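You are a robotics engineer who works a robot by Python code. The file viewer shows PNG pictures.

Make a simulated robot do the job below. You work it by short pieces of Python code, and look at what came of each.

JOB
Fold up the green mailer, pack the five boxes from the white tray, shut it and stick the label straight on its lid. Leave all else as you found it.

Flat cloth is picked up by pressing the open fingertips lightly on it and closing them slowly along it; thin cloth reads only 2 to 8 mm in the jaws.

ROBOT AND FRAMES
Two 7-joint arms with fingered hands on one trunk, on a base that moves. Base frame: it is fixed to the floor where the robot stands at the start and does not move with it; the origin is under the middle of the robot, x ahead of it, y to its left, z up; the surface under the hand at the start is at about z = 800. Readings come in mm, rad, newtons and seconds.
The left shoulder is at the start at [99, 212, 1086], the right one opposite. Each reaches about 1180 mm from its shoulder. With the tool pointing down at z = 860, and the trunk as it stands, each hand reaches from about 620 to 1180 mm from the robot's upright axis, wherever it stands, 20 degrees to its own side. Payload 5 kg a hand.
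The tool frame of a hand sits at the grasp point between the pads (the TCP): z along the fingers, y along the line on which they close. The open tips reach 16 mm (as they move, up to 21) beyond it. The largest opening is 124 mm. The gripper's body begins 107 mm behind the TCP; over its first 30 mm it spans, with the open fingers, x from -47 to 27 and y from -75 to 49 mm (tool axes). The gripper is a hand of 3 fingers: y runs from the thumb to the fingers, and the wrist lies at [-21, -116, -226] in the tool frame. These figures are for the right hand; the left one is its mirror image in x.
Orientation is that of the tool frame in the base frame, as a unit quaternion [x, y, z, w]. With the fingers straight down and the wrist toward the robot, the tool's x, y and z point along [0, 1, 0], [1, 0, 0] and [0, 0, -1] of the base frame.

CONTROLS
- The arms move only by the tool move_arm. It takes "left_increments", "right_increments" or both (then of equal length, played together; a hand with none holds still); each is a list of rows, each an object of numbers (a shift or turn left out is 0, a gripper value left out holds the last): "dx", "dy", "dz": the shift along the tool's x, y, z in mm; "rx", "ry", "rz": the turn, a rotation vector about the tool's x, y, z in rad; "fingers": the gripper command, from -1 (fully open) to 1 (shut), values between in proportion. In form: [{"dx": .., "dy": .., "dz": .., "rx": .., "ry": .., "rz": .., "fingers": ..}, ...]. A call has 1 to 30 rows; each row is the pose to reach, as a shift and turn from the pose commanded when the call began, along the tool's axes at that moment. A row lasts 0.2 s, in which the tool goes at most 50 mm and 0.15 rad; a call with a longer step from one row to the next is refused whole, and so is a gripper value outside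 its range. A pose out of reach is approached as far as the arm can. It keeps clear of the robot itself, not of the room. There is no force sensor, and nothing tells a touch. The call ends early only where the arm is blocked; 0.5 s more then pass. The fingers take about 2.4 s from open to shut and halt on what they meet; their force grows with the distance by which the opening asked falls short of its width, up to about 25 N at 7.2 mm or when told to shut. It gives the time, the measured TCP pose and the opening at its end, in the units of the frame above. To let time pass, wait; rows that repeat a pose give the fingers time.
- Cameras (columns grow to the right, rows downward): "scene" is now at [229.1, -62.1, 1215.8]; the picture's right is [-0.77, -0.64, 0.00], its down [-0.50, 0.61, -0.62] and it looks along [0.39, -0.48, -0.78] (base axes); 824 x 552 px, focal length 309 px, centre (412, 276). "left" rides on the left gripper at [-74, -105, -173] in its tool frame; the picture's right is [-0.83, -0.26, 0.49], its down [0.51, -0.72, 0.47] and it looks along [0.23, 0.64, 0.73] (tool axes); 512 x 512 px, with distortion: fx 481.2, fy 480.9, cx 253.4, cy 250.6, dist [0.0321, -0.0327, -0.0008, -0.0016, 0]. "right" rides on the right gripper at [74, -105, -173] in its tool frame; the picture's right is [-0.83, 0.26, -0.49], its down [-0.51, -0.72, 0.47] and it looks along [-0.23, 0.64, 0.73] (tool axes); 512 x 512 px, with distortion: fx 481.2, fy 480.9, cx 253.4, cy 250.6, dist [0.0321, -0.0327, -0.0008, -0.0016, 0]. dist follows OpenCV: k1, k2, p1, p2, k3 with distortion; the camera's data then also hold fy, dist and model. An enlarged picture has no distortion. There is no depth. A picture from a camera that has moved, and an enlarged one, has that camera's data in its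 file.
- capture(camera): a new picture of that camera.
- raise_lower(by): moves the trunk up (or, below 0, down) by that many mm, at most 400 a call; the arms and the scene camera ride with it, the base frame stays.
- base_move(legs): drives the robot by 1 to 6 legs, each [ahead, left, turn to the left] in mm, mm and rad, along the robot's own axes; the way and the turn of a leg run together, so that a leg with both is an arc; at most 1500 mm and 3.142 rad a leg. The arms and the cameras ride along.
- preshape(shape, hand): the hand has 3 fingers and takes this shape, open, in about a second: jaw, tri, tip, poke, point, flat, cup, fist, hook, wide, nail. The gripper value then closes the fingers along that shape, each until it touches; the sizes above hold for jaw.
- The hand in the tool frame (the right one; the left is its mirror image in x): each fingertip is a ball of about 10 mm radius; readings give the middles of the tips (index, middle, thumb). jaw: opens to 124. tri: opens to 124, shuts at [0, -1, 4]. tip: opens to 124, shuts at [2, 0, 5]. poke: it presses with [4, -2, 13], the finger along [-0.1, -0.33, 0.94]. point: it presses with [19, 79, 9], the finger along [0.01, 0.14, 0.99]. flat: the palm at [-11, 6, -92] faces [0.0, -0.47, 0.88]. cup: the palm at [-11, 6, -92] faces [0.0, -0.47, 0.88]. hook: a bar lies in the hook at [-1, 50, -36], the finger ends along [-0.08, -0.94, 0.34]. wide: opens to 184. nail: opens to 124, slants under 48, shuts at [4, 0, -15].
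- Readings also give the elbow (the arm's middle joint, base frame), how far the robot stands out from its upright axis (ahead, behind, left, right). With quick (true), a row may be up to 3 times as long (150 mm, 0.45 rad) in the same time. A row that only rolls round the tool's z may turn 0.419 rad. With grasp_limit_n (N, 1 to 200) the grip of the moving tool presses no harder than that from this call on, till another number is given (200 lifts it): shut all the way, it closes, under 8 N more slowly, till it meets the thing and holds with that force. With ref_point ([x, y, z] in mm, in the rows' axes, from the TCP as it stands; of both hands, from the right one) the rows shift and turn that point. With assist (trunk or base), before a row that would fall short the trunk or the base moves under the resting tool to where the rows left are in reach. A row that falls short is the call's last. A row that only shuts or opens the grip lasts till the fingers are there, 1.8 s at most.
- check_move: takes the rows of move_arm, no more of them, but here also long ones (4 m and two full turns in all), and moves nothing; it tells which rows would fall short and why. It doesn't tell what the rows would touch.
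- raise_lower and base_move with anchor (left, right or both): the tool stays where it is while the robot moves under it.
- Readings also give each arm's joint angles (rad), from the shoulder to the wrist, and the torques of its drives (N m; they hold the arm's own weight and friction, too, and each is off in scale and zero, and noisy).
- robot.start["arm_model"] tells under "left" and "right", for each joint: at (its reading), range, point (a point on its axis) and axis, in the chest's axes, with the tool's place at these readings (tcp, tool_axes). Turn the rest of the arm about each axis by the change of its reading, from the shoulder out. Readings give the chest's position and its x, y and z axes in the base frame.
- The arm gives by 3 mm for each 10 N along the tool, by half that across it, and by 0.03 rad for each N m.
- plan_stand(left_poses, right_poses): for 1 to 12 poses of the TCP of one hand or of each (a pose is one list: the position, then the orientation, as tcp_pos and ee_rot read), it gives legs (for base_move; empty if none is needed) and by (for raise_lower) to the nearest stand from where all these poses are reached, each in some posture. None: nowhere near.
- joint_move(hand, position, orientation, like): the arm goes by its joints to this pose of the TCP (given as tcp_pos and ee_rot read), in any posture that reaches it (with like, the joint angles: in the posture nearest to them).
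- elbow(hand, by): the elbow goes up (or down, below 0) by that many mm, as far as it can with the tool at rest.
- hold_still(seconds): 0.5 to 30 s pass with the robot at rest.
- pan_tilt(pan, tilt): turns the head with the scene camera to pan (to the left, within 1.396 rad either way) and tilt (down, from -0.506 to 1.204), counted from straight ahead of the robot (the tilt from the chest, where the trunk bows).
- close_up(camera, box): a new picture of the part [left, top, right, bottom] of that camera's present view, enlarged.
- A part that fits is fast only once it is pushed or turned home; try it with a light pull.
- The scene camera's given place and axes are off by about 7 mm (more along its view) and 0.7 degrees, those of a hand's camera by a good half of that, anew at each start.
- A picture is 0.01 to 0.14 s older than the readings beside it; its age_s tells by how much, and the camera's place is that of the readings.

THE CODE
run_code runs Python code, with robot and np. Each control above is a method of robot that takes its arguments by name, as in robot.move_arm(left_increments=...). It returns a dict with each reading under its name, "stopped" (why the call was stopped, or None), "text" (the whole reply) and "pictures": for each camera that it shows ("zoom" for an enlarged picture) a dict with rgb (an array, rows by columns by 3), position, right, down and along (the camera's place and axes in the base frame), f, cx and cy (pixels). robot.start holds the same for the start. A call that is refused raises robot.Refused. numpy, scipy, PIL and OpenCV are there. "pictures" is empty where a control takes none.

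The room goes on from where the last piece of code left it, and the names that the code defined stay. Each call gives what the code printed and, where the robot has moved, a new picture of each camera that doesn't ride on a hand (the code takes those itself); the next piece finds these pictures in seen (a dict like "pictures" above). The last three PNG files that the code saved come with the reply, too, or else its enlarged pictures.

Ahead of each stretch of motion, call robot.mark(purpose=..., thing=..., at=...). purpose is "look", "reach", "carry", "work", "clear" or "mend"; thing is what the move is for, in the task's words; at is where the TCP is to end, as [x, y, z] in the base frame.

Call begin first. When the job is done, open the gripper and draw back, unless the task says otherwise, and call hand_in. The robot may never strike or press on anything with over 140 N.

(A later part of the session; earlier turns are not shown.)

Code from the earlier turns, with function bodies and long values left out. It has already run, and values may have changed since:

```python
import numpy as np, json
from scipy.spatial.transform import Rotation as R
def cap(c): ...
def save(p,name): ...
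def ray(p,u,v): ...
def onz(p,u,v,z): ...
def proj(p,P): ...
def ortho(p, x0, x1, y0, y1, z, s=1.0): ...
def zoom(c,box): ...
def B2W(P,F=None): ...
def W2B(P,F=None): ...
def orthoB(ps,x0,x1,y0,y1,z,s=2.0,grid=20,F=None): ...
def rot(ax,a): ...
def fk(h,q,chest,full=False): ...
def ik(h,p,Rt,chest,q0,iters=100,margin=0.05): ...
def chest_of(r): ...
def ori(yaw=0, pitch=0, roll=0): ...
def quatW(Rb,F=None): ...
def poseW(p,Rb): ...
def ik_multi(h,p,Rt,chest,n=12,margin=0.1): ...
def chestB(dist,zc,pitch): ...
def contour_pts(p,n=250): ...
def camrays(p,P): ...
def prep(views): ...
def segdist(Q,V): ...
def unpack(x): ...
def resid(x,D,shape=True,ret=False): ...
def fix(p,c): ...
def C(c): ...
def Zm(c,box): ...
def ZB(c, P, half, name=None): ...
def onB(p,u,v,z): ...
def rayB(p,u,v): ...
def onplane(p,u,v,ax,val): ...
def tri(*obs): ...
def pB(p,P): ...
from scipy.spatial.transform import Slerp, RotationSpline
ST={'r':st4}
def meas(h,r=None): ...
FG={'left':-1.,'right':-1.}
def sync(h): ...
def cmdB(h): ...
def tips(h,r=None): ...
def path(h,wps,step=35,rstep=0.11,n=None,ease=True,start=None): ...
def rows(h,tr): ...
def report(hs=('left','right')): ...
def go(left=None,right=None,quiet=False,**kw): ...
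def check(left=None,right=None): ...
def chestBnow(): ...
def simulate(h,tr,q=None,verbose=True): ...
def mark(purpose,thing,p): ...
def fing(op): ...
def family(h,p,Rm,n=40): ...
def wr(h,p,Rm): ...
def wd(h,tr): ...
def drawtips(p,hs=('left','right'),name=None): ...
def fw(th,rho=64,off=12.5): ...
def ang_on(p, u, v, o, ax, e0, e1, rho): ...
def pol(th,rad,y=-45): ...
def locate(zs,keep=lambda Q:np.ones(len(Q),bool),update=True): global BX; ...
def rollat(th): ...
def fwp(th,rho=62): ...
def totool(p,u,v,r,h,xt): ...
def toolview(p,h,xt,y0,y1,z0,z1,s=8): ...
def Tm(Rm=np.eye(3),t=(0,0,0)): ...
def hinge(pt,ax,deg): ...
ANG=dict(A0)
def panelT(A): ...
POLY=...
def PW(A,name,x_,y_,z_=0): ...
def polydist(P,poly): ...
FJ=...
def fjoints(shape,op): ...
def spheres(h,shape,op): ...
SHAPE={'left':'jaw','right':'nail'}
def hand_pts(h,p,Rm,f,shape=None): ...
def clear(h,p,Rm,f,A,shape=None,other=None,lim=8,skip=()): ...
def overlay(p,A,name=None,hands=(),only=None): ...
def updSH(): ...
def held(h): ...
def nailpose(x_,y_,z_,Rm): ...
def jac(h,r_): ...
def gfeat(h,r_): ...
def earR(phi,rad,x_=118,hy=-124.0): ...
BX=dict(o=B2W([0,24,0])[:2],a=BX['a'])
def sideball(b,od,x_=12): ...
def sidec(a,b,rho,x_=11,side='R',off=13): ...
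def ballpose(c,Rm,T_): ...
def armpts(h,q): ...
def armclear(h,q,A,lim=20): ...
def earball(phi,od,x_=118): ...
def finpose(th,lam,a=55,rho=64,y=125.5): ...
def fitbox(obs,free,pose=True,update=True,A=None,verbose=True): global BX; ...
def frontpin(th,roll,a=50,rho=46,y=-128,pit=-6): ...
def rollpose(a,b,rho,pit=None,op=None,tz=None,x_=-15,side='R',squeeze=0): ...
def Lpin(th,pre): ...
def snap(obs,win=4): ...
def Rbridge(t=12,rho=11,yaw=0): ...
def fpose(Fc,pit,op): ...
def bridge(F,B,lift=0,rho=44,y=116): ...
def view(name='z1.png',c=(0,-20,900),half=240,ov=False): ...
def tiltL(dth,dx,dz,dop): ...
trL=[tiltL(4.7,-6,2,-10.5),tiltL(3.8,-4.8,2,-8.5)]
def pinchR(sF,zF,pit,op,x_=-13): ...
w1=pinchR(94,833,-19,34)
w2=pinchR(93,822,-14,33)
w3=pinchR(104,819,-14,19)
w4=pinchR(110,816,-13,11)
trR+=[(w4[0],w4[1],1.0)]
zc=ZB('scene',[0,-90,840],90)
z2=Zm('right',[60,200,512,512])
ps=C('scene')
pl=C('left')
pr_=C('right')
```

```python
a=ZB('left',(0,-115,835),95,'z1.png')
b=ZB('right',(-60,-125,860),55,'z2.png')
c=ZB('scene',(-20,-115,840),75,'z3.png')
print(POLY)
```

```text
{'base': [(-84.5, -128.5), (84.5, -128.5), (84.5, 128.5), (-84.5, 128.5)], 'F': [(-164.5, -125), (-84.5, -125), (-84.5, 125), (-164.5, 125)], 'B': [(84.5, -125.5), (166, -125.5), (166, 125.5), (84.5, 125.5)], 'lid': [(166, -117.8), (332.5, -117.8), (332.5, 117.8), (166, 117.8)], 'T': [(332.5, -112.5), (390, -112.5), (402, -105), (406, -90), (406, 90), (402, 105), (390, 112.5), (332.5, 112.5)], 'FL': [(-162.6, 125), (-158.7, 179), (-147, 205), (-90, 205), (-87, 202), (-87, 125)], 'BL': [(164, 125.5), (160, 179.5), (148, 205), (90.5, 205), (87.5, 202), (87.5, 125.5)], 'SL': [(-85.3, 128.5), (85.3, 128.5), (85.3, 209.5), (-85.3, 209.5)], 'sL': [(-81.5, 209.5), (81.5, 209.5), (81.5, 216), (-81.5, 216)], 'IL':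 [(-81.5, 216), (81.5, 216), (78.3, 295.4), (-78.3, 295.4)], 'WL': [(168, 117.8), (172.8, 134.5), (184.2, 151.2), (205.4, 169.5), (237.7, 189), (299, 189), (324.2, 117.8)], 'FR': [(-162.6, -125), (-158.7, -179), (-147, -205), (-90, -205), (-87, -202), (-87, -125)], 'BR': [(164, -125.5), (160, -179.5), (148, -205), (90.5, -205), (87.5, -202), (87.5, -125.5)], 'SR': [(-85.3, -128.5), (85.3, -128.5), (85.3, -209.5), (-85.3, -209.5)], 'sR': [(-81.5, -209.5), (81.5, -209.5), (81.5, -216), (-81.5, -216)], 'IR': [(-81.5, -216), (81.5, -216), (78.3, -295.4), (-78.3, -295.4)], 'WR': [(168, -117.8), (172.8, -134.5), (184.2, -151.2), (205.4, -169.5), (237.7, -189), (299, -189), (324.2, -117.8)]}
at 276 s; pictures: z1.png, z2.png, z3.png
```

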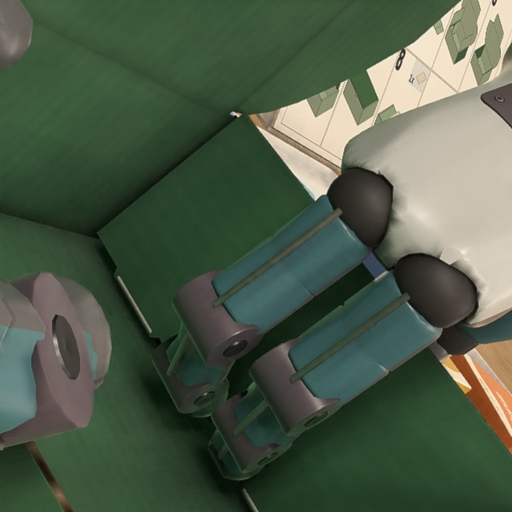

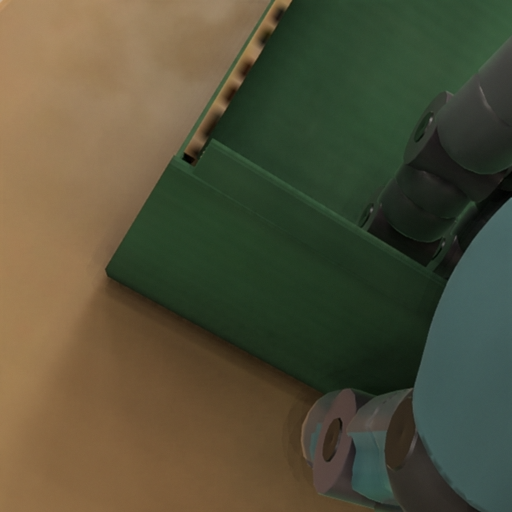

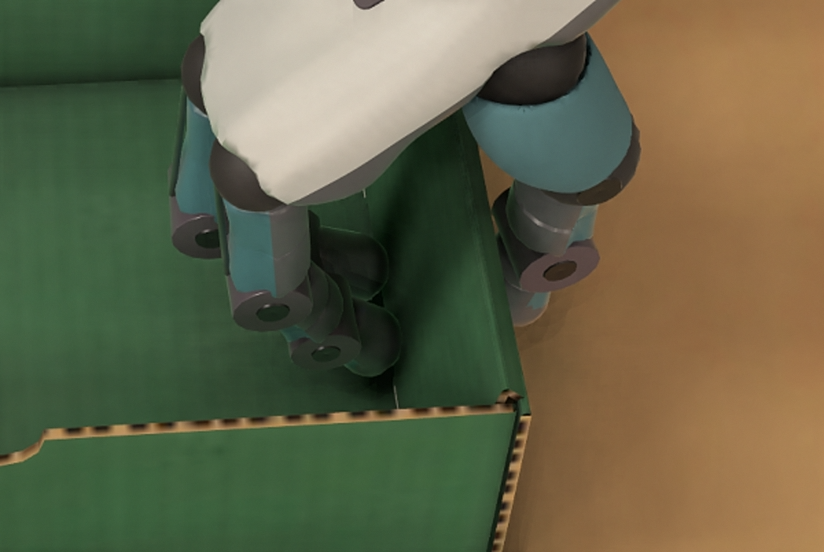

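```python
print(cmdB('left'),cmdB('right'),FG,SHAPE)
```

```text
(array([ -7.43637503, 116.8562281 , 886.06837982]), array([[ 0.16354003,  0.98646646, -0.01177182],
       [ 0.16903174, -0.03977472, -0.98480772],
       [-0.97194801,  0.15906568, -0.17324891]])) (array([ -13.        , -124.09045626,  823.87140663]), array([[-1.00000000e+00,  1.09189398e-16, -2.70571043e-17],
       [ 1.07621093e-16,  9.74370065e-01, -2.24951054e-01],
       [ 0.00000000e+00, -2.24951054e-01, -9.74370065e-01]])) {'left': 0.2659139651666361, 'right': 1.0} {'left': 'jaw', 'right': 'jaw'}
at 276 s; pictures: none, as the robot has not moved
```

```python
print({k:v.round(0).tolist() for k,v in fjoints('jaw',0).items()})
print({k:v.round(0).tolist() for k,v in fjoints('jaw',30).items()})
A=dict(ANG,IR=172,FR=90,BR=90)
oth=(*meas('right'),fing(29))
TS=np.array([0,-11,4.])
updSH()
for yaw,pit,rl,xx in [(-90,20,25,-66),(-90,25,20,-68),(-90,25,30,-66),(-75,25,20,-68),(-60,25,15,-68),(-90,15,30,-68)]:
    Rm=ori(yaw,pit,rl); p,_=ballpose((xx,-125.5,893.5),Rm,TS)
    print(yaw,pit,rl,p.round(0),clear('left',p,Rm,1,A,other=oth,lim=15),wd('left',[(p,Rm,1)]), (p+np.array([[-8,10,5],[16,10,5],[0,-11,4]])@Rm.T).round(0).tolist())
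    tr=path('left',[(cmdB('left')[0]+[0,0,40],None),(p+[0,10,35],Rm,1),(p,Rm,1)])
    q=simulate('left',tr); print(armclear('left',q,A))
```

```text
{'i': [[9.0, 42.0, -97.0], [9.0, 40.0, -40.0], [9.0, 26.0, -14.0], [8.0, 10.0, 5.0]], 'm': [[-16.0, 43.0, -99.0], [-16.0, 48.0, -40.0], [-16.0, 28.0, -12.0], [-16.0, 10.0, 5.0]], 't': [[0.0, -40.0, -100.0], [0.0, -42.0, -52.0], [0.0, -27.0, -18.0], [0.0, -11.0, 4.0]]}
{'i': [[9.0, 42.0, -97.0], [9.0, 48.0, -43.0], [9.0, 38.0, -15.0], [8.0, 25.0, 5.0]], 'm': [[-16.0, 43.0, -99.0], [-16.0, 57.0, -44.0], [-16.0, 42.0, -14.0], [-16.0, 25.0, 5.0]], 't': [[0.0, -40.0, -100.0], [0.0, -47.0, -55.0], [0.0, -39.0, -20.0], [0.0, -26.0, 4.0]]}
-90 20 25 [ -68. -135.  901.] {'t2-F': 13, 't2-FR': 4, 'i2-SR': 11, 't2-SR': 1, 'i2-sR': 11, 't2-sR': 0, 't2-IR': 0, 'm0-hand': 12, 'm1-hand': 5, 'm2-hand': 0, 'palm-hand': 9} [471] [[-73.0, -147.0, 897.0], [-51.0, -143.0, 906.0], [-66.0, -126.0, 894.0]]
left sim worst 0.001 q [ 2.26  0.37 -2.5   2.23 -0.54 -0.67  1.8 ] elbow [ -71.  337. 1389.] wrist [-144.   47. 1062.]
{}
-90 25 20 [ -69. -134.  902.] {'t1-F': 14, 't2-F': 11, 't2-FR': 4, 'i2-SR': 13, 't2-SR': 1, 'i2-sR': 13, 't2-sR': 0, 't2-IR': 0, 'm0-hand': 13, 'm1-hand': 5, 'm2-hand': 1} [485] [[-75.0, -146.0, 899.0], [-53.0, -143.0, 906.0], [-68.0, -126.0, 894.0]]
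left sim worst 0.0008 q [ 2.19  0.47 -2.44  2.19 -0.71 -0.54  1.92] elbow [ -79.  384. 1354.] wrist [-126.   64. 1051.]
{}
-90 25 30 [ -68. -134.  901.] {'t1-F': 12, 't2-F': 12, 't2-FR': 4, 'i2-SR': 12, 't2-SR': 1, 'i2-sR': 12, 't2-sR': 0, 't2-IR': 0, 'm1-hand': 7, 'm2-hand': 0} [464] [[-72.0, -147.0, 898.0], [-52.0, -142.0, 909.0], [-66.0, -126.0, 894.0]]
left sim worst 0.001 q [ 2.03  0.55 -2.31  2.24 -0.53 -0.68  1.5 ] elbow [ -87.  416. 1290.] wrist [-162.   58. 1039.]
{}
-75 25 20 [ -67. -134.  902.] {'t1-F': 12, 't2-F': 10, 't2-FR': 4, 'i2-SR': 13, 'm2-SR': 15, 't2-SR': 1, 'i2-sR': 13, 'm2-sR': 15, 't2-sR': 0, 't2-IR': 0, 'i0-hand': 14, 'm0-hand': 5, 'm1-hand': -2, 'm2-hand': -2, 'palm-hand': 9} [455] [[-70.0, -147.0, 899.0], [-49.0, -138.0, 906.0], [-68.0, -126.0, 894.0]]
left sim worst 0.001 q [ 2.02  0.53 -2.27  2.27 -0.31 -0.79  1.55] elbow [ -83.  406. 1288.] wrist [-174.   42. 1051.]
{}
-60 25 15 [ -65. -133.  902.] {'t1-F': 12, 't2-F': 10, 't2-FR': 4, 'i2-SR': 13, 'm2-SR': 12, 't2-SR': 1, 'i2-sR': 13, 'm2-sR': 12, 't1-sR': 15, 't2-sR': 0, 'm2-IR': 13, 't1-IR': 15, 't2-IR': 0, 'i0-hand': 8, 'i1-hand': 13, 'i2-hand': 13, 'm0-hand': -7, 'm1-hand': -10, 'm2-hand': -8, 'palm-hand': 1} [444] [[-64.0, -147.0, 900.0], [-46.0, -133.0, 905.0], [-68.0, -126.0, 894.0]]
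left sim worst 0.001 q [ 1.87  0.56 -2.1   2.29 -0.14 -1.    1.46] elbow [ -90.  414. 1229.] wrist [-197.   21. 1055.]
{}
-90 15 30 [ -70. -135.  900.] {'t1-F': 15, 't2-F': 11, 't2-FR': 4, 'i2-SR': 10, 't2-SR': 1, 'i2-sR': 10, 't2-sR': 0, 't2-IR': 0, 'm0-hand': 7, 'm1-hand': 9, 'm2-hand': 2, 'palm-hand': 2} [458] [[-74.0, -147.0, 894.0], [-54.0, -144.0, 906.0], [-68.0, -126.0, 894.0]]
left sim worst 0.0007 q [ 2.3   0.27 -2.53  2.26 -0.39 -0.78  1.69] elbow [ -67.  292. 1412.] wrist [-164.   30. 1069.]
{}
at 276 s; pictures: none, as the robot has not moved
```

```python
Rm=ori(-100,20,27); p,_=ballpose((-67,-126.0,895),Rm,TS)
print(clear('left',p,Rm,1,A,other=oth,lim=15),clear('left',p-[0,0,10],Rm,1,A,other=oth,lim=8))
p0,R0=cmdB('left')
tr=path('left',[(p0+[-3,0,32],None,FG['left']),(p+[-12,70,52],R.from_matrix(Rm).as_matrix() if False else Slerp([0,1],R.from_matrix([R0,Rm]))(0.8).as_matrix(),0.9),(p+[-4,6,22],Rm,1),(p+[0,0,2],Rm,1)])
bad=[(i,c) for i,t in enumerate(tr) for c in [clear('left',*t,A,other=oth,lim=3)] if c]
print(len(tr),bad); print(wd('left',tr))
tr2=path('left',[(p-[0,0,19],Rm,1)],n=4,start=tr[-1],ease=False)
r=check(left=tr+tr2)
```

```text
{'t2-F': 13, 't2-FR': 5, 'i2-SR': 12, 't2-SR': 2, 'i2-sR': 12, 't2-sR': 1, 't2-IR': 1, 'm1-hand': 12, 'm2-hand': 3, 'palm-hand': 15} {'t2-FR': -5, 'i2-SR': 6, 't2-SR': -7, 'i2-sR': 6, 't2-sR': -9, 't2-IR': -7, 'm2-hand': 6}
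21 []
[570, 561, 557, 552, 546, 538, 529, 519, 509, 499, 489, 480, 472, 465, 459, 456, 456, 460, 467, 477, 486]
check 25 every row is in reach
left fingertips at the last pose, as now bent (base frame): [[325.0, -447.0, 887.0], [345.0, -452.0, 898.0], [357.0, -392.0, 869.0]]
at 278 s; pictures: scene
```

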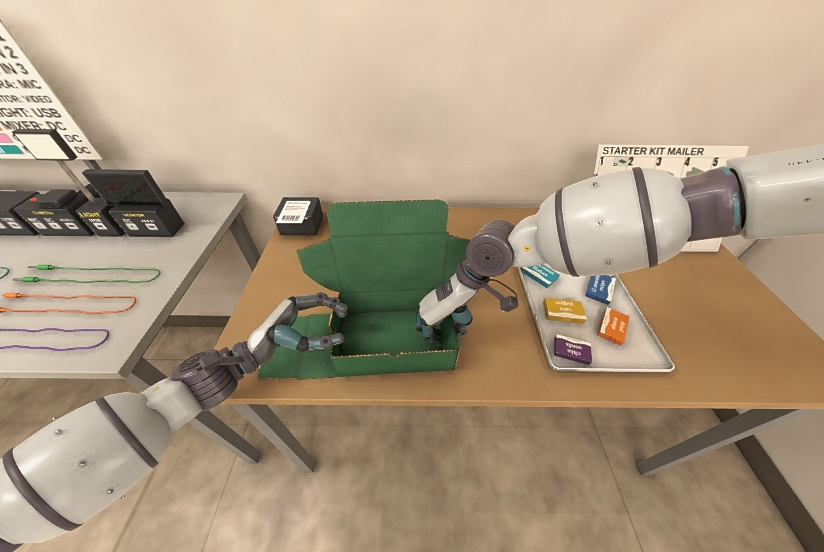

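```python
mark('reach','top of the right side wall of the mailer',p)
go(left=tr)
view('z1.png',c=(-20,-60,870),half=150)
ZB('left',(-30,-122,860),90,'z2.png'); ZB('right',(-60,-125,870),60,'z3.png')
```

```text
L tcp [ -71.2 -135.3  903. ] err [-0.8 -0.7 -1.1] rot err [-0.001  0.006  0.003] open 0.3 elbow [-245.  478.  998.]
   tips [[-76.3, -142.3, 897.9], [-58.3, -140.3, 908.0], [-67.4, -131.8, 900.3]] q [1.091, 0.698, -1.141, 2.194, -2.25, 0.677, 2.688]
at 283 s; pictures: scene, z1.png, z2.png, z3.png
```

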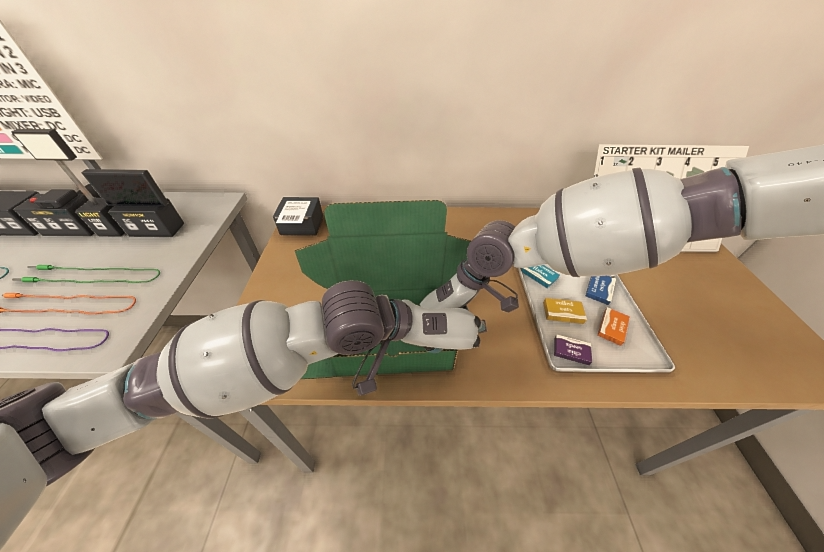

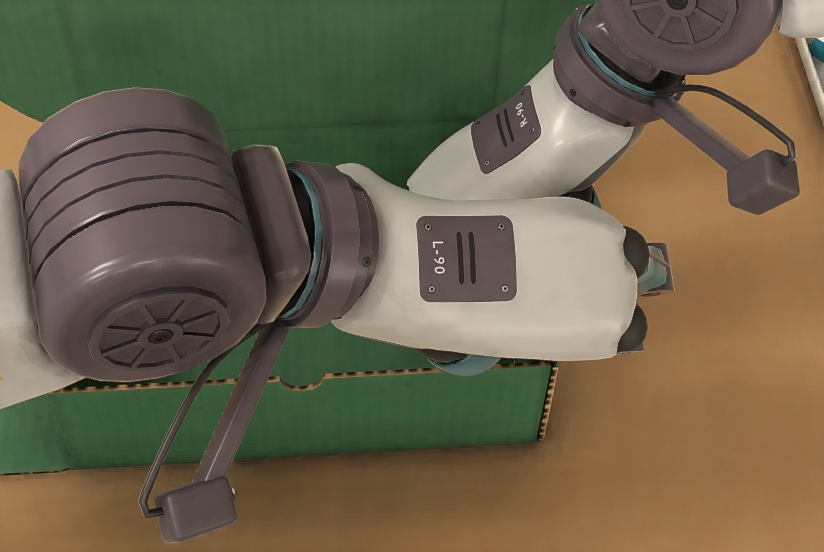

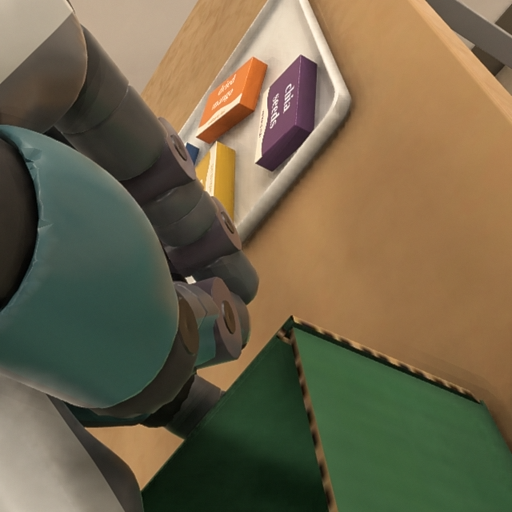

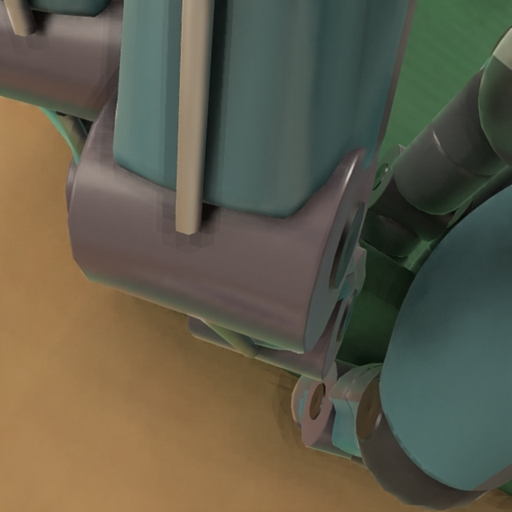

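```python
zl=ZB('left',(-78,-126,880),30,'z2.png'); zs=ZB('scene',(-80,-126,870),40,'z1.png')
for P in [(-85.3,-128.5,882),(-81.5,-122,882),(-84.5,-125,881)]:
    print(pB(zl,np.array([P])).round(0),pB(zs,np.array([P])).round(0))
print(pB(zl,tips('left')).round(0))
```

```text
[[277. 197.]] [[461. 279.]]
[[268. 259.]] [[413. 258.]]
[[285. 226.]] [[436. 279.]]
[[110. 123.]
 [-35. 203.]
 [ 61. 224.]]
at 283 s; pictures: z2.png, z1.png
```

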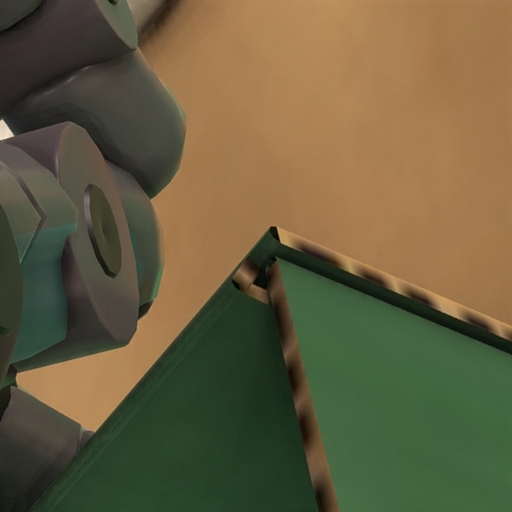

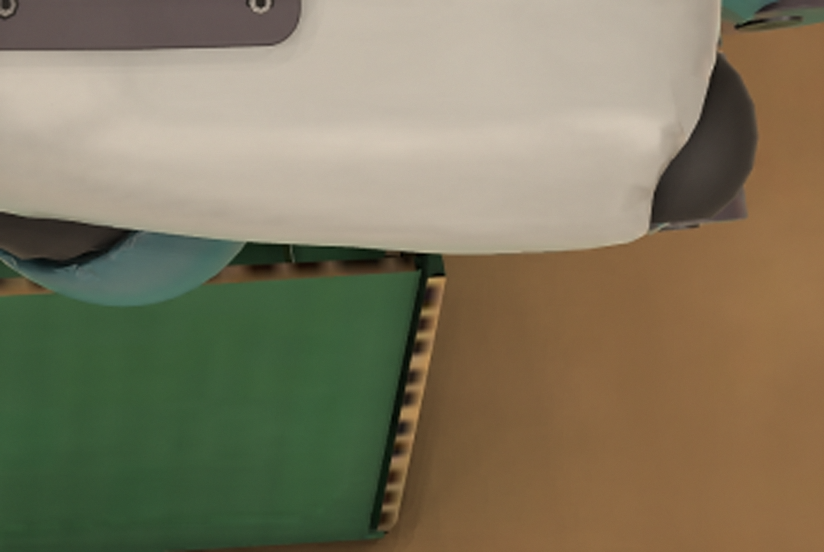

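```python
pP=p+[0,7,0]
mark('work','press the top of the right side wall down',pP-[0,0,6])
go(left=[(pP+[0,-1,0],Rm,1),(pP-[0,0,5],Rm,1),(pP-[0,0,11],Rm,1),(pP-[0,0,17],Rm,1),(pP-[0,0,22],Rm,1)])
report(['right']); print(ST['r']['text'][:900])
zl=ZB('left',(-78,-122,870),45,'z2.png'); zs=ZB('scene',(-60,-110,850),80,'z1.png')
```

```text
L tcp [ -72.7 -130.1  889. ] err [-2.3 -2.4  8.9] rot err [-0.008 -0.002  0.001] open 0.3 elbow [-253.  485.  992.]
   tips [[-78.2, -135.3, 883.7], [-58.0, -138.2, 895.4], [-69.4, -131.5, 892.7]] q [1.077, 0.714, -1.157, 2.182, -2.255, 0.635, 2.665]
R tcp [ -14.6 -123.2  823.5] err [-1.6  0.9 -0.4] rot err [ 0.001 -0.004 -0.001] open 12.9 elbow [-178. -511. 1304.]
   tips [[-22.5, -108.8, 816.6], [2.5, -109.4, 816.3], [-15.3, -134.8, 825.6]] q [2.072, 0.679, -2.19, 1.887, -1.396, 0.651, 2.524]
time_s: 284.4
left_tcp_pos: [342.4, -414.2, 889.0]
left_ee_rot: [0.943, -0.169, 0.188, 0.219]
left_opening: 0.3
left_shape: jaw
left_fingertips: [[-7.3, 3.9, 4.3], [16.0, 7.4, 3.6], [4.6, 2.1, -1.2]]
left_joint angles: [1.077, 0.714, -1.157, 2.182, -2.255, 0.635, 2.665]
left_joint torques: [17.47, 12.17, 5.37, 4.7, 0.09, 2.57, 0.15]
left_elbow: [330.3, 226.6, 992.2]
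right_tcp_pos: [400.3, -422.9, 823.5]
right_ee_rot: [0.133, 0.985, -0.112, -0.013]
right_opening: 12.9
right_shape: jaw
right_fingertips: [[8.0, 15.6, 3.5], [-17.0, 15.1, 4.0], [0.7, -11.8, 0.6]]
right_joint angles: [2.072, 0.679, -2.19, 1.887, -1.396, 0.651, 2.524]
right_joint torques: [38.84, 0.9, 13.58, 3.33, 0.49, -0.02, 0.13]
right_elbow: [140.1, -754.2, 1304.3]
left joints allow a turn about the tool's z of: [4.538, -0.873]
trunk travel left (down, up): [-475.0, 88.0]
robot x, y, heading: [-122.6, -144.5, -0.335]
stands
at 284 s; pictures: scene, z2.png, z1.png
```

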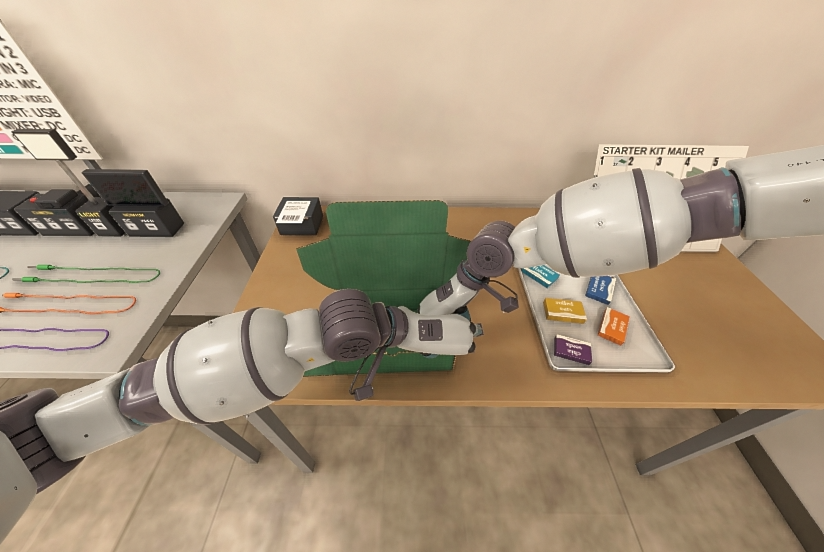

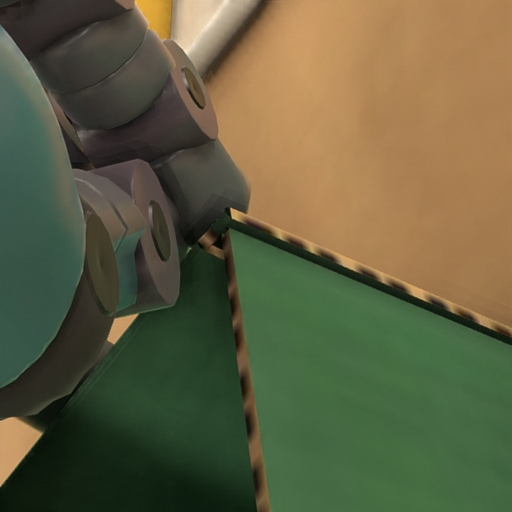

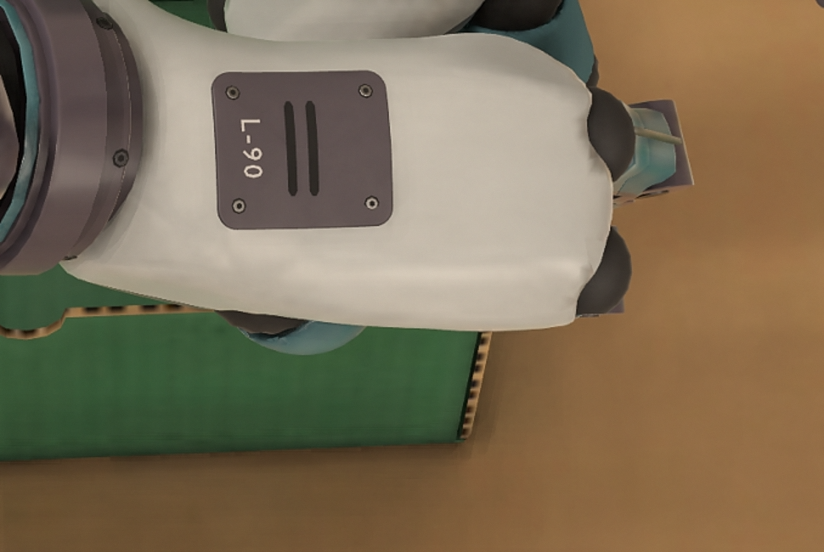

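```python
print(ST['r']['text'][900:]); print(ST['r'].keys())
zl=ZB('left',(-82,-120,881),17,'z2.png'); zr=ZB('right',(-50,-120,860),70,'z3.png')
for P in [(-85.3,-123.5,882),(-81.5,-123.5,882),(-81.5,-117,882),(-81.5,-119,886.6),(-84.5,-120,881)]:
    print(P,pB(zl,np.array([P])).round(0))
```

```text
out: [687.0, 260.0, 589.0, 582.0]
chest position: [-87.6, -157.4, 1292.7]
chest axes: [[0.8703, -0.3031, -0.3882], [0.3288, 0.9444, -0.0002], [0.3667, -0.1275, 0.9216]]
head pan, tilt: [0.002, 0.799]
dict_keys(['stopped', 'text', 'time_s', 'left_tcp_pos', 'left_ee_rot', 'left_opening', 'left_shape', 'left_fingertips', 'left_joint angles', 'left_joint torques', 'left_elbow', 'right_tcp_pos', 'right_ee_rot', 'right_opening', 'right_shape', 'right_fingertips', 'right_joint angles', 'right_joint torques', 'right_elbow', "left joints allow a turn about the tool's z of", 'trunk travel left (down, up)', 'robot x, y, heading', 'stands out', 'chest position', 'chest axes', 'head pan, tilt', 'pictures'])
(-85.3, -123.5, 882) [[269. 188.]]
(-81.5, -123.5, 882) [[239. 227.]]
(-81.5, -117, 882) [[249. 294.]]
(-81.5, -119, 886.6) [[186. 248.]]
(-84.5, -120, 881) [[281. 237.]]
at 284 s; pictures: z2.png, z3.png
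```

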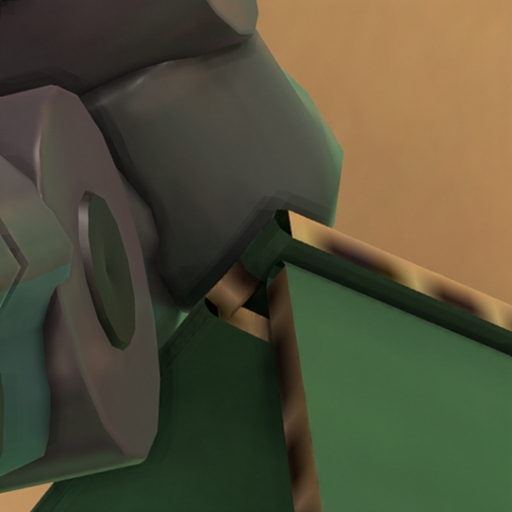

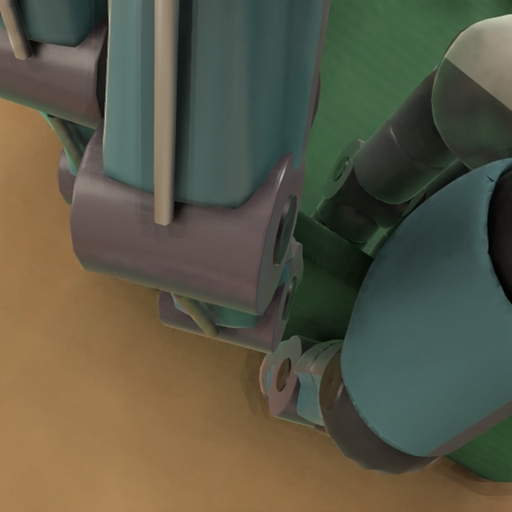

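```python
pQ=np.array([-68.5,-109.0,902.7])
oth=(*meas('right'),fing(10))
print(clear('left',pQ,Rm,1,A,other=oth,lim=12),clear('left',pQ-[0,0,10],Rm,1,A,other=oth,lim=6))
mark('work','press the top of the right side wall down',pQ-[0,0,6])
go(left=[(pP+[0,1,-8],Rm,1),(np.array([-69.5,-121,905]),Rm,1),(pQ+[0,-1,3],Rm,1),(pQ+[0,0,-3],Rm,1),(pQ-[0,0,10],Rm,1),(pQ-[0,0,16],Rm,1),(pQ-[0,0,21],Rm,1)])
report(['right'])
zl=ZB('left',(-82,-120,881),20,'z2.png')
for P in [(-85.3,-123.5,882),(-81.5,-123.5,882),(-81.5,-117,882),(-81.5,-119,886.6),(-84.5,-120,881)]:
    print(P,pB(zl,np.array([P])).round(0))
save(C('left'),'l.png')
```

```text
{'i2-F': 9, 'i2-FR': 9, 'i2-SR': 7, 'i2-sR': 5, 'i2-IR': 5, 'm1-hand': 9, 'm2-hand': 8, 't1-hand': 12} {'i2-F': 2, 'i2-FR': 0, 'i2-SR': 0, 'i2-sR': -5, 'm2-sR': 5, 'i2-IR': -5, 'm2-IR': 5}
L tcp [ -70.9 -110.2  899.4] err [-2.4 -1.2 17.7] rot err [-0.028  0.001  0.001] open 0.3 elbow [-258.  506. 1005.]
   tips [[-77.5, -116.0, 894.5], [-56.0, -118.7, 904.1], [-67.4, -109.7, 901.2]] q [1.08, 0.764, -1.147, 2.199, -2.192, 0.6, 2.632]
R tcp [ -14.6 -123.3  823.9] err [-1.6  0.8  0. ] rot err [-0.001 -0.006 -0.001] open 12.9 elbow [-178. -511. 1304.]
   tips [[-23.5, -110.7, 817.5], [1.1, -110.5, 816.7], [-15.4, -135.0, 826.0]] q [2.072, 0.679, -2.19, 1.885, -1.396, 0.651, 2.524]
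(-85.3, -123.5, 882) [[267. 200.]]
(-81.5, -123.5, 882) [[241. 234.]]
(-81.5, -117, 882) [[251. 286.]]
(-81.5, -119, 886.6) [[198. 247.]]
(-84.5, -120, 881) [[278. 240.]]
at 286 s; pictures: scene, z2.png, l.png
```

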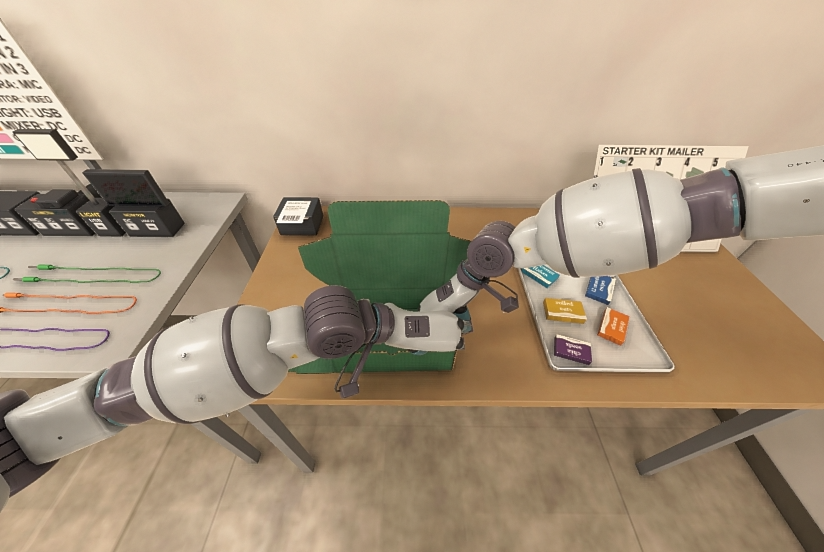

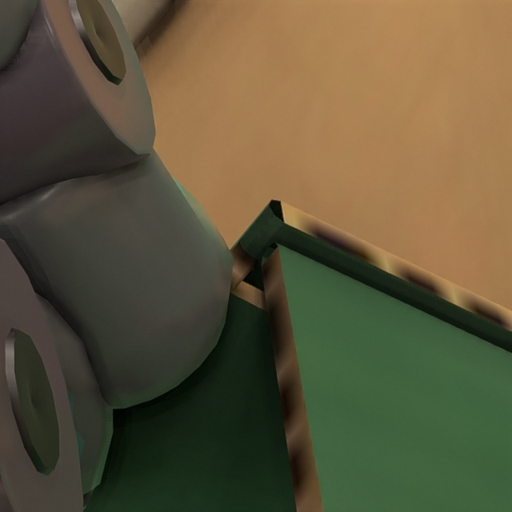

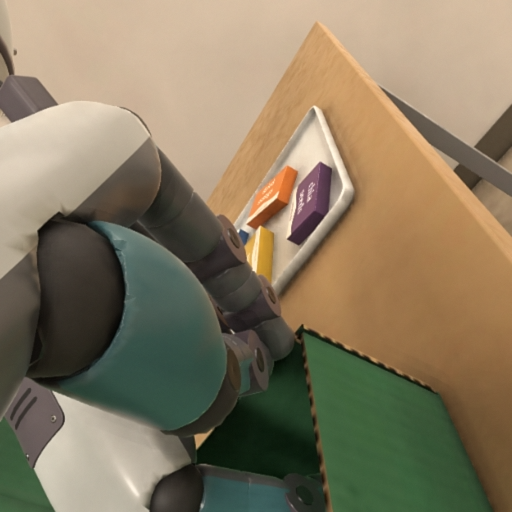

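```python
pRc,RRc=cmdB('right')
mark('work','right inner wall of the mailer into its slots',pRc)
go(right=[(pRc+[0,0,-1],RRc,1),(pRc+[0,0,-2],RRc,1)],grasp_limit_n=6)
report(['left'])
zl=ZB('left',(-82,-120,881),20,'z2.png')
print(pB(zl,np.array([(-85.3,-123.5,882),(-81.5,-117,882)])).round(0))
```

```text
R tcp [ -14.4 -123.4  824.9] err [-1.4  0.7  3. ] rot err [ 0.001 -0.004 -0.001] open 11.0 elbow [-178. -511. 1304.]
   tips [[-21.8, -110.6, 816.9], [0.3, -111.2, 818.1], [-15.9, -136.5, 825.4]] q [2.072, 0.679, -2.19, 1.887, -1.396, 0.651, 2.525]
L tcp [ -70.  -109.4  898.5] err [-1.5 -0.4 16.8] rot err [-0.025 -0.001  0.002] open 0.3 elbow [-258.  506. 1005.]
   tips [[-76.9, -116.0, 892.7], [-55.1, -117.9, 903.2], [-65.8, -110.1, 900.8]] q [1.08, 0.764, -1.145, 2.199, -2.194, 0.599, 2.632]
[[267. 200.]
 [250. 287.]]
at 287 s; pictures: scene, z2.png
```

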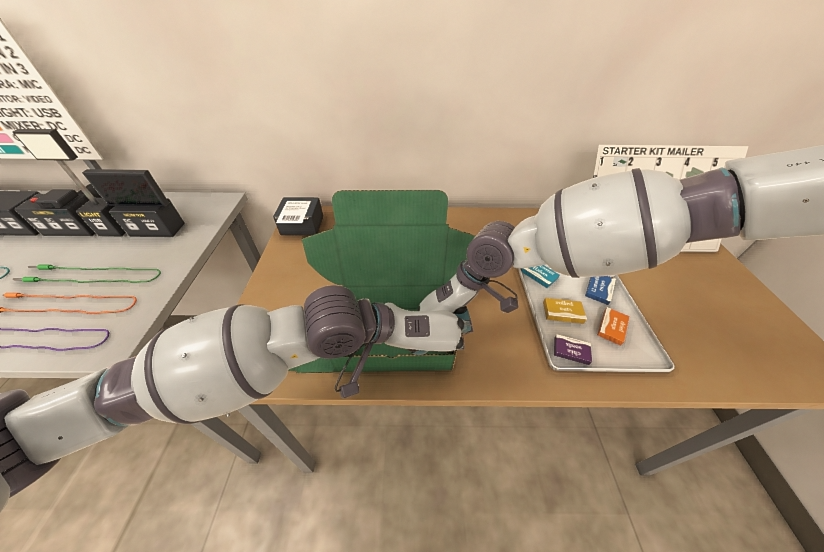

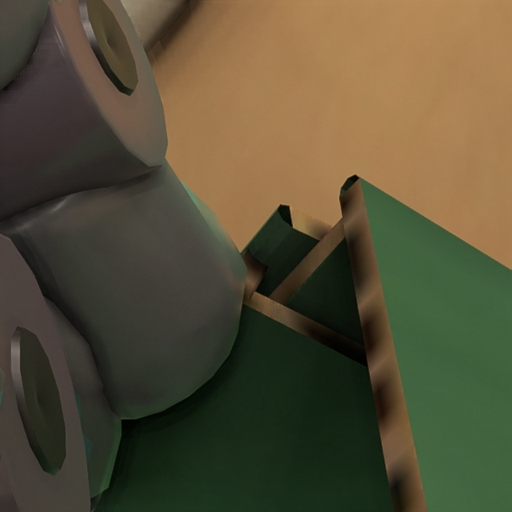

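```python
go(right=[(pRc+[0,0,-2],RRc,1),(pRc+[0,0,-2],RRc,1),(pRc+[0,0,-2],RRc,1)],grasp_limit_n=200)
report(['left'])
zl=ZB('left',(-82,-120,881),17,'z2.png')
print(pB(zl,np.array([(-85.3,-123.5,882),(-81.5,-117,882)])).round(0))
zr=ZB('right',(-45,-120,860),45,'z3.png')
```

```text
R tcp [ -14.4 -123.8  824.5] err [-1.4  0.3  2.6] rot err [ 0.001 -0.004 -0.001] open 10.0 elbow [-178. -513. 1304.]
   tips [[-22.7, -110.6, 816.4], [0.5, -111.9, 817.5], [-15.7, -136.1, 825.5]] q [2.07, 0.681, -2.19, 1.887, -1.396, 0.649, 2.522]
L tcp [ -70.5 -109.7  898.2] err [-2.  -0.7 16.5] rot err [-0.025 -0.001  0.002] open 0.3 elbow [-258.  506. 1005.]
   tips [[-76.7, -116.3, 892.7], [-55.6, -118.2, 902.9], [-66.3, -110.3, 900.5]] q [1.08, 0.764, -1.147, 2.199, -2.192, 0.6, 2.632]
[[271. 192.]
 [251. 293.]]
at 288 s; pictures: scene, z2.png, z3.png
```

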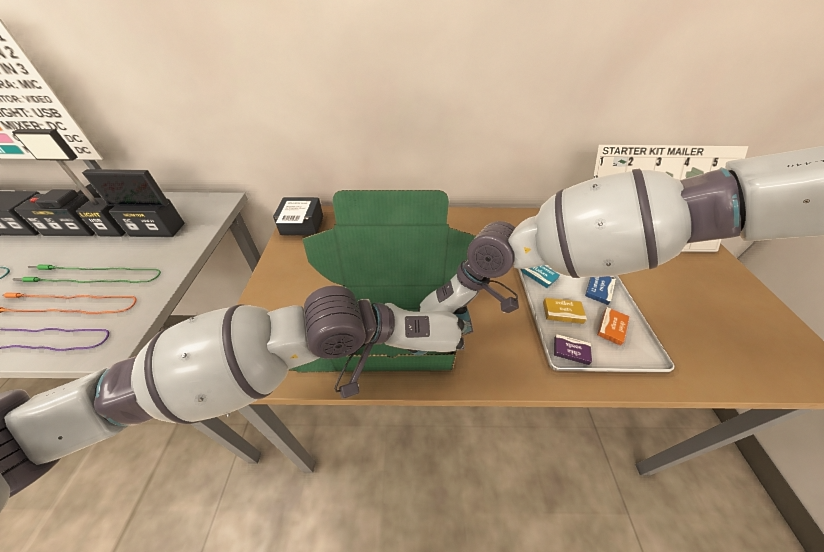

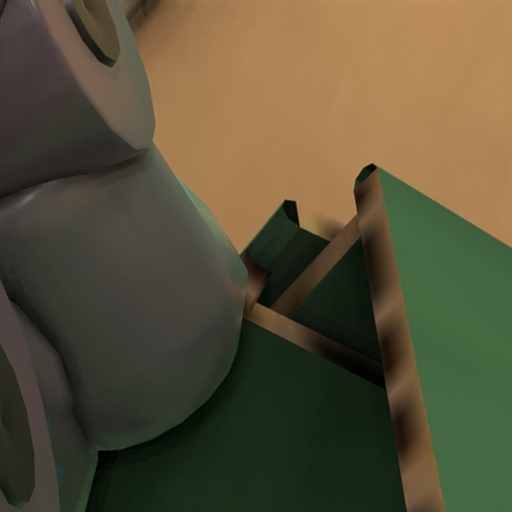

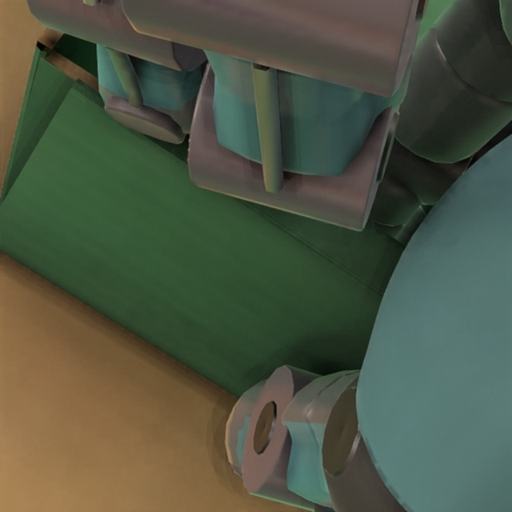

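```python
ANG.update(F=82.5,B=85,IR=178,FR=90,BR=90)
bh=bridge(83,85,lift=20,rho=44,y=119)
p0,R0=cmdB('left')
mid=Slerp([0,1],R.from_matrix([R0,bh[1]]))
tr=path('left',[(p0+[0,2,32],None,1),(np.array([-62,-50,940]),mid(0.25).as_matrix(),0.9),(bh[0]+[-5,-15,18],mid(0.9).as_matrix(),bh[2]+0.1),bh])
oth=(*meas('right'),fing(10))
bad=[(i,c) for i,t in enumerate(tr) for c in [clear('left',*t,ANG,other=oth,lim=4)] if c]
print(len(tr),bad,bh[0],(1-bh[2])*62)
mark('reach','left ears of the mailer',bh[0])
go(left=tr)
z1=view('z1.png',c=(0,0,860),half=190,ov=True)
zl=ZB('left',(0,-115,835),95,'z2.png')
```

```text
21 [(1, {'m1-hand': 2, 'm2-hand': 2}), (2, {'m1-hand': -4, 'm2-hand': -6}), (3, {'m1-hand': -6, 'm2-hand': -12, 't2-hand': 4}), (4, {'m1-hand': -4, 'm2-hand': -13, 't2-hand': 3}), (5, {'m1-hand': -1, 'm2-hand': -12}), (6, {'m1-hand': 4, 'm2-hand': -11}), (7, {'m2-hand': -6}), (8, {'m2-hand': 3})] [ -4.14672404 119.         917.53159143] 75.43854492615128
L tcp [ -3.9 119.1 916.2] err [ 0.2  0.1 -1.3] rot err [-0.006  0.003 -0.004] open 62.2 elbow [-473.  593.  991.]
   tips [[36.7, 111.2, 930.6], [40.7, 114.7, 907.0], [-46.9, 116.1, 907.0]] q [0.356, 0.948, -0.436, 1.976, -0.492, 0.3, 2.615]
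at 293 s; pictures: scene, z1.png, z2.png
```

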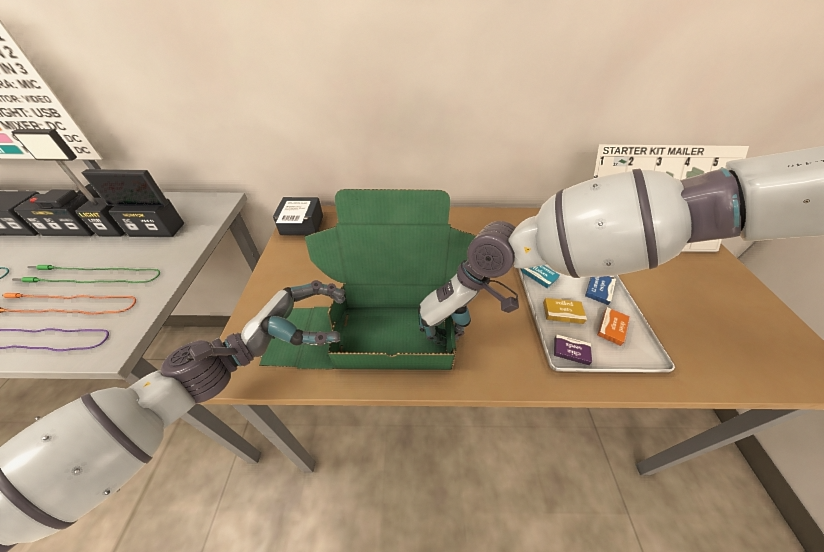

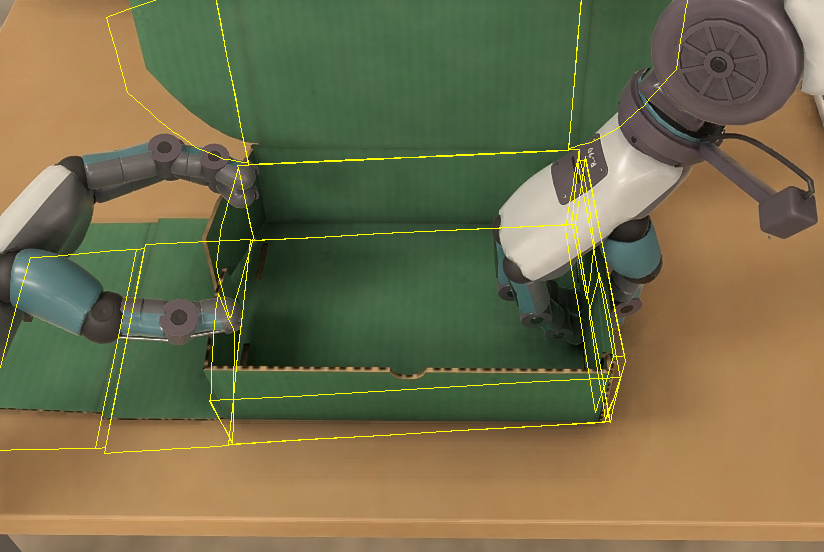

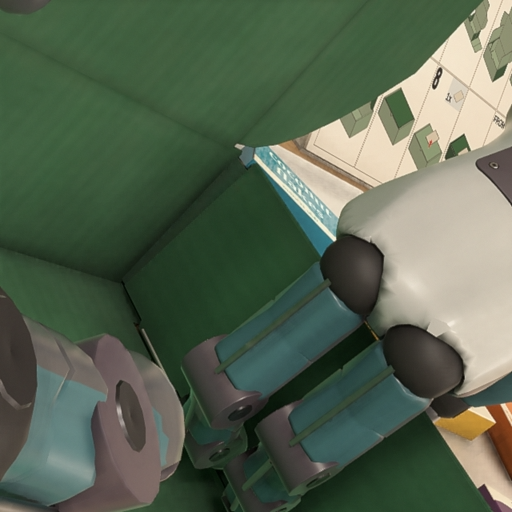

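```python
zs=view('z1.png',c=(0,0,860),half=130)
zt=ZB('left',(50,-122,804),30,'z2.png')
zt2=ZB('left',(82,-122,882),20,'z3.png')
report()
```

```text
L tcp [ -3.9 119.1 916.2] err [ 0.2  0.1 -1.3] rot err [-0.006  0.003 -0.004] open 62.2 elbow [-473.  593.  991.]
   tips [[36.7, 111.2, 930.6], [40.7, 114.7, 907.0], [-46.9, 116.1, 907.0]] q [0.356, 0.948, -0.436, 1.976, -0.492, 0.3, 2.615]
R tcp [ -14.2 -124.1  823.9] err [-1.2 -0.   2. ] rot err [ 0.003 -0.002 -0.002] open 9.6 elbow [-181. -511. 1304.]
   tips [[-21.0, -112.5, 817.3], [1.0, -113.2, 816.7], [-15.5, -136.4, 824.9]] q [2.07, 0.681, -2.19, 1.885, -1.395, 0.649, 2.52]
at 293 s; pictures: z1.png, z2.png, z3.png
```

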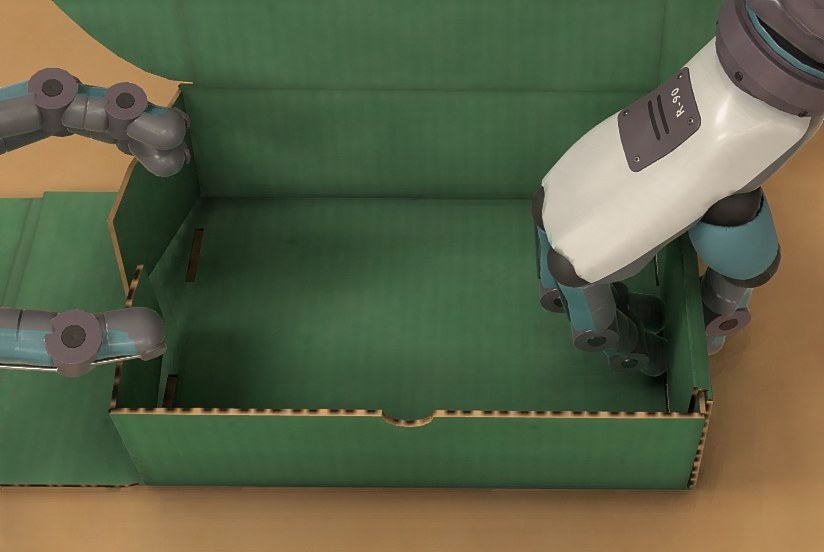

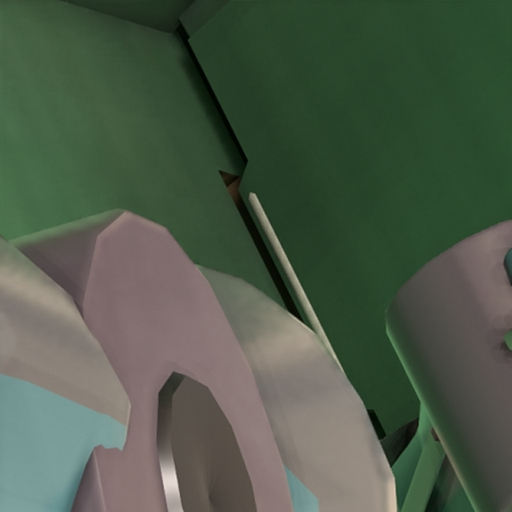

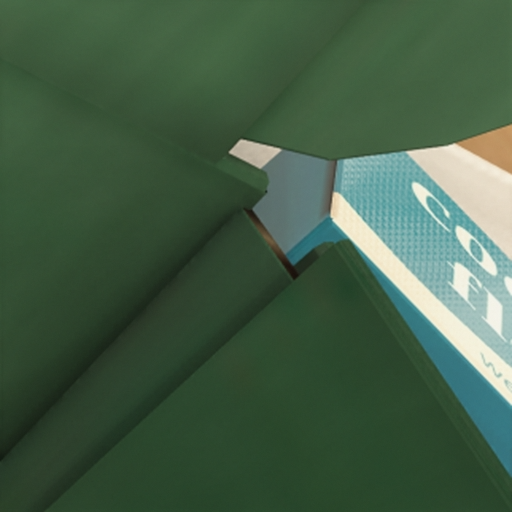

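```python
obs=[(zs,'base',(62,120,1.5),(204,229)),(zs,'base',(26,120,1.5),(196,281)),(zs,'base',(26,124.3,1.5),(186,281)),(zs,'base',(-26,120,1.5),(178,375)),
(zs,'F',(-84.5,125,-1.5),(140,484)),(zs,'F',(-84.5,-125,-1.5),(689,487)),(zs,'F',(-164.5,125),(111,411)),(zs,'F',(-164.5,-125),(705,415)),
(zs,'B',(166,125.5),(183,86)),(zs,'BL',(148,205),(111,223)),(zs,'FL',(-147,205),(140,267)),(zs,'SL',(85.3,209.5),(44,191)),(zt,'base',(62,-120,1.5),(218,171))]
fitbox(obs,['F','B','FL','BL'])
overlay(zs,ANG,'z1.png',hands=('left',))
report()
print(FJ.keys())
```

```text
pose [10.6 -1.3] -4.1 from start [ 3.7 27.7] -0.02 {'F': 84.2, 'B': 85.5, 'FL': 86.8, 'BL': 73.7} res [1.4 1.3 0.8 2.1 3.6 2.1 0.7 0.2 1.7 0.1 1.1 1.7 0.5]
L tcp [-23.1 119.  916.2] err [ 0.2  0.1 -1.3] rot err [-0.006  0.003 -0.004] open 62.2 elbow [-525.  558.  991.]
   tips [[17.9, 114.1, 930.6], [21.7, 117.9, 907.0], [-65.8, 113.1, 907.0]] q [0.356, 0.948, -0.436, 1.976, -0.492, 0.3, 2.615]
R tcp [ -16.  -124.3  823.9] err [-1.2 -0.1  2. ] rot err [ 0.003 -0.002 -0.002] open 9.6 elbow [-154. -522. 1304.]
   tips [[-23.5, -113.1, 817.3], [-1.5, -112.3, 816.7], [-16.4, -136.6, 824.9]] q [2.07, 0.681, -2.19, 1.885, -1.395, 0.649, 2.52]
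dict_keys(['nail', 'jaw'])
at 293 s; pictures: z1.png
```

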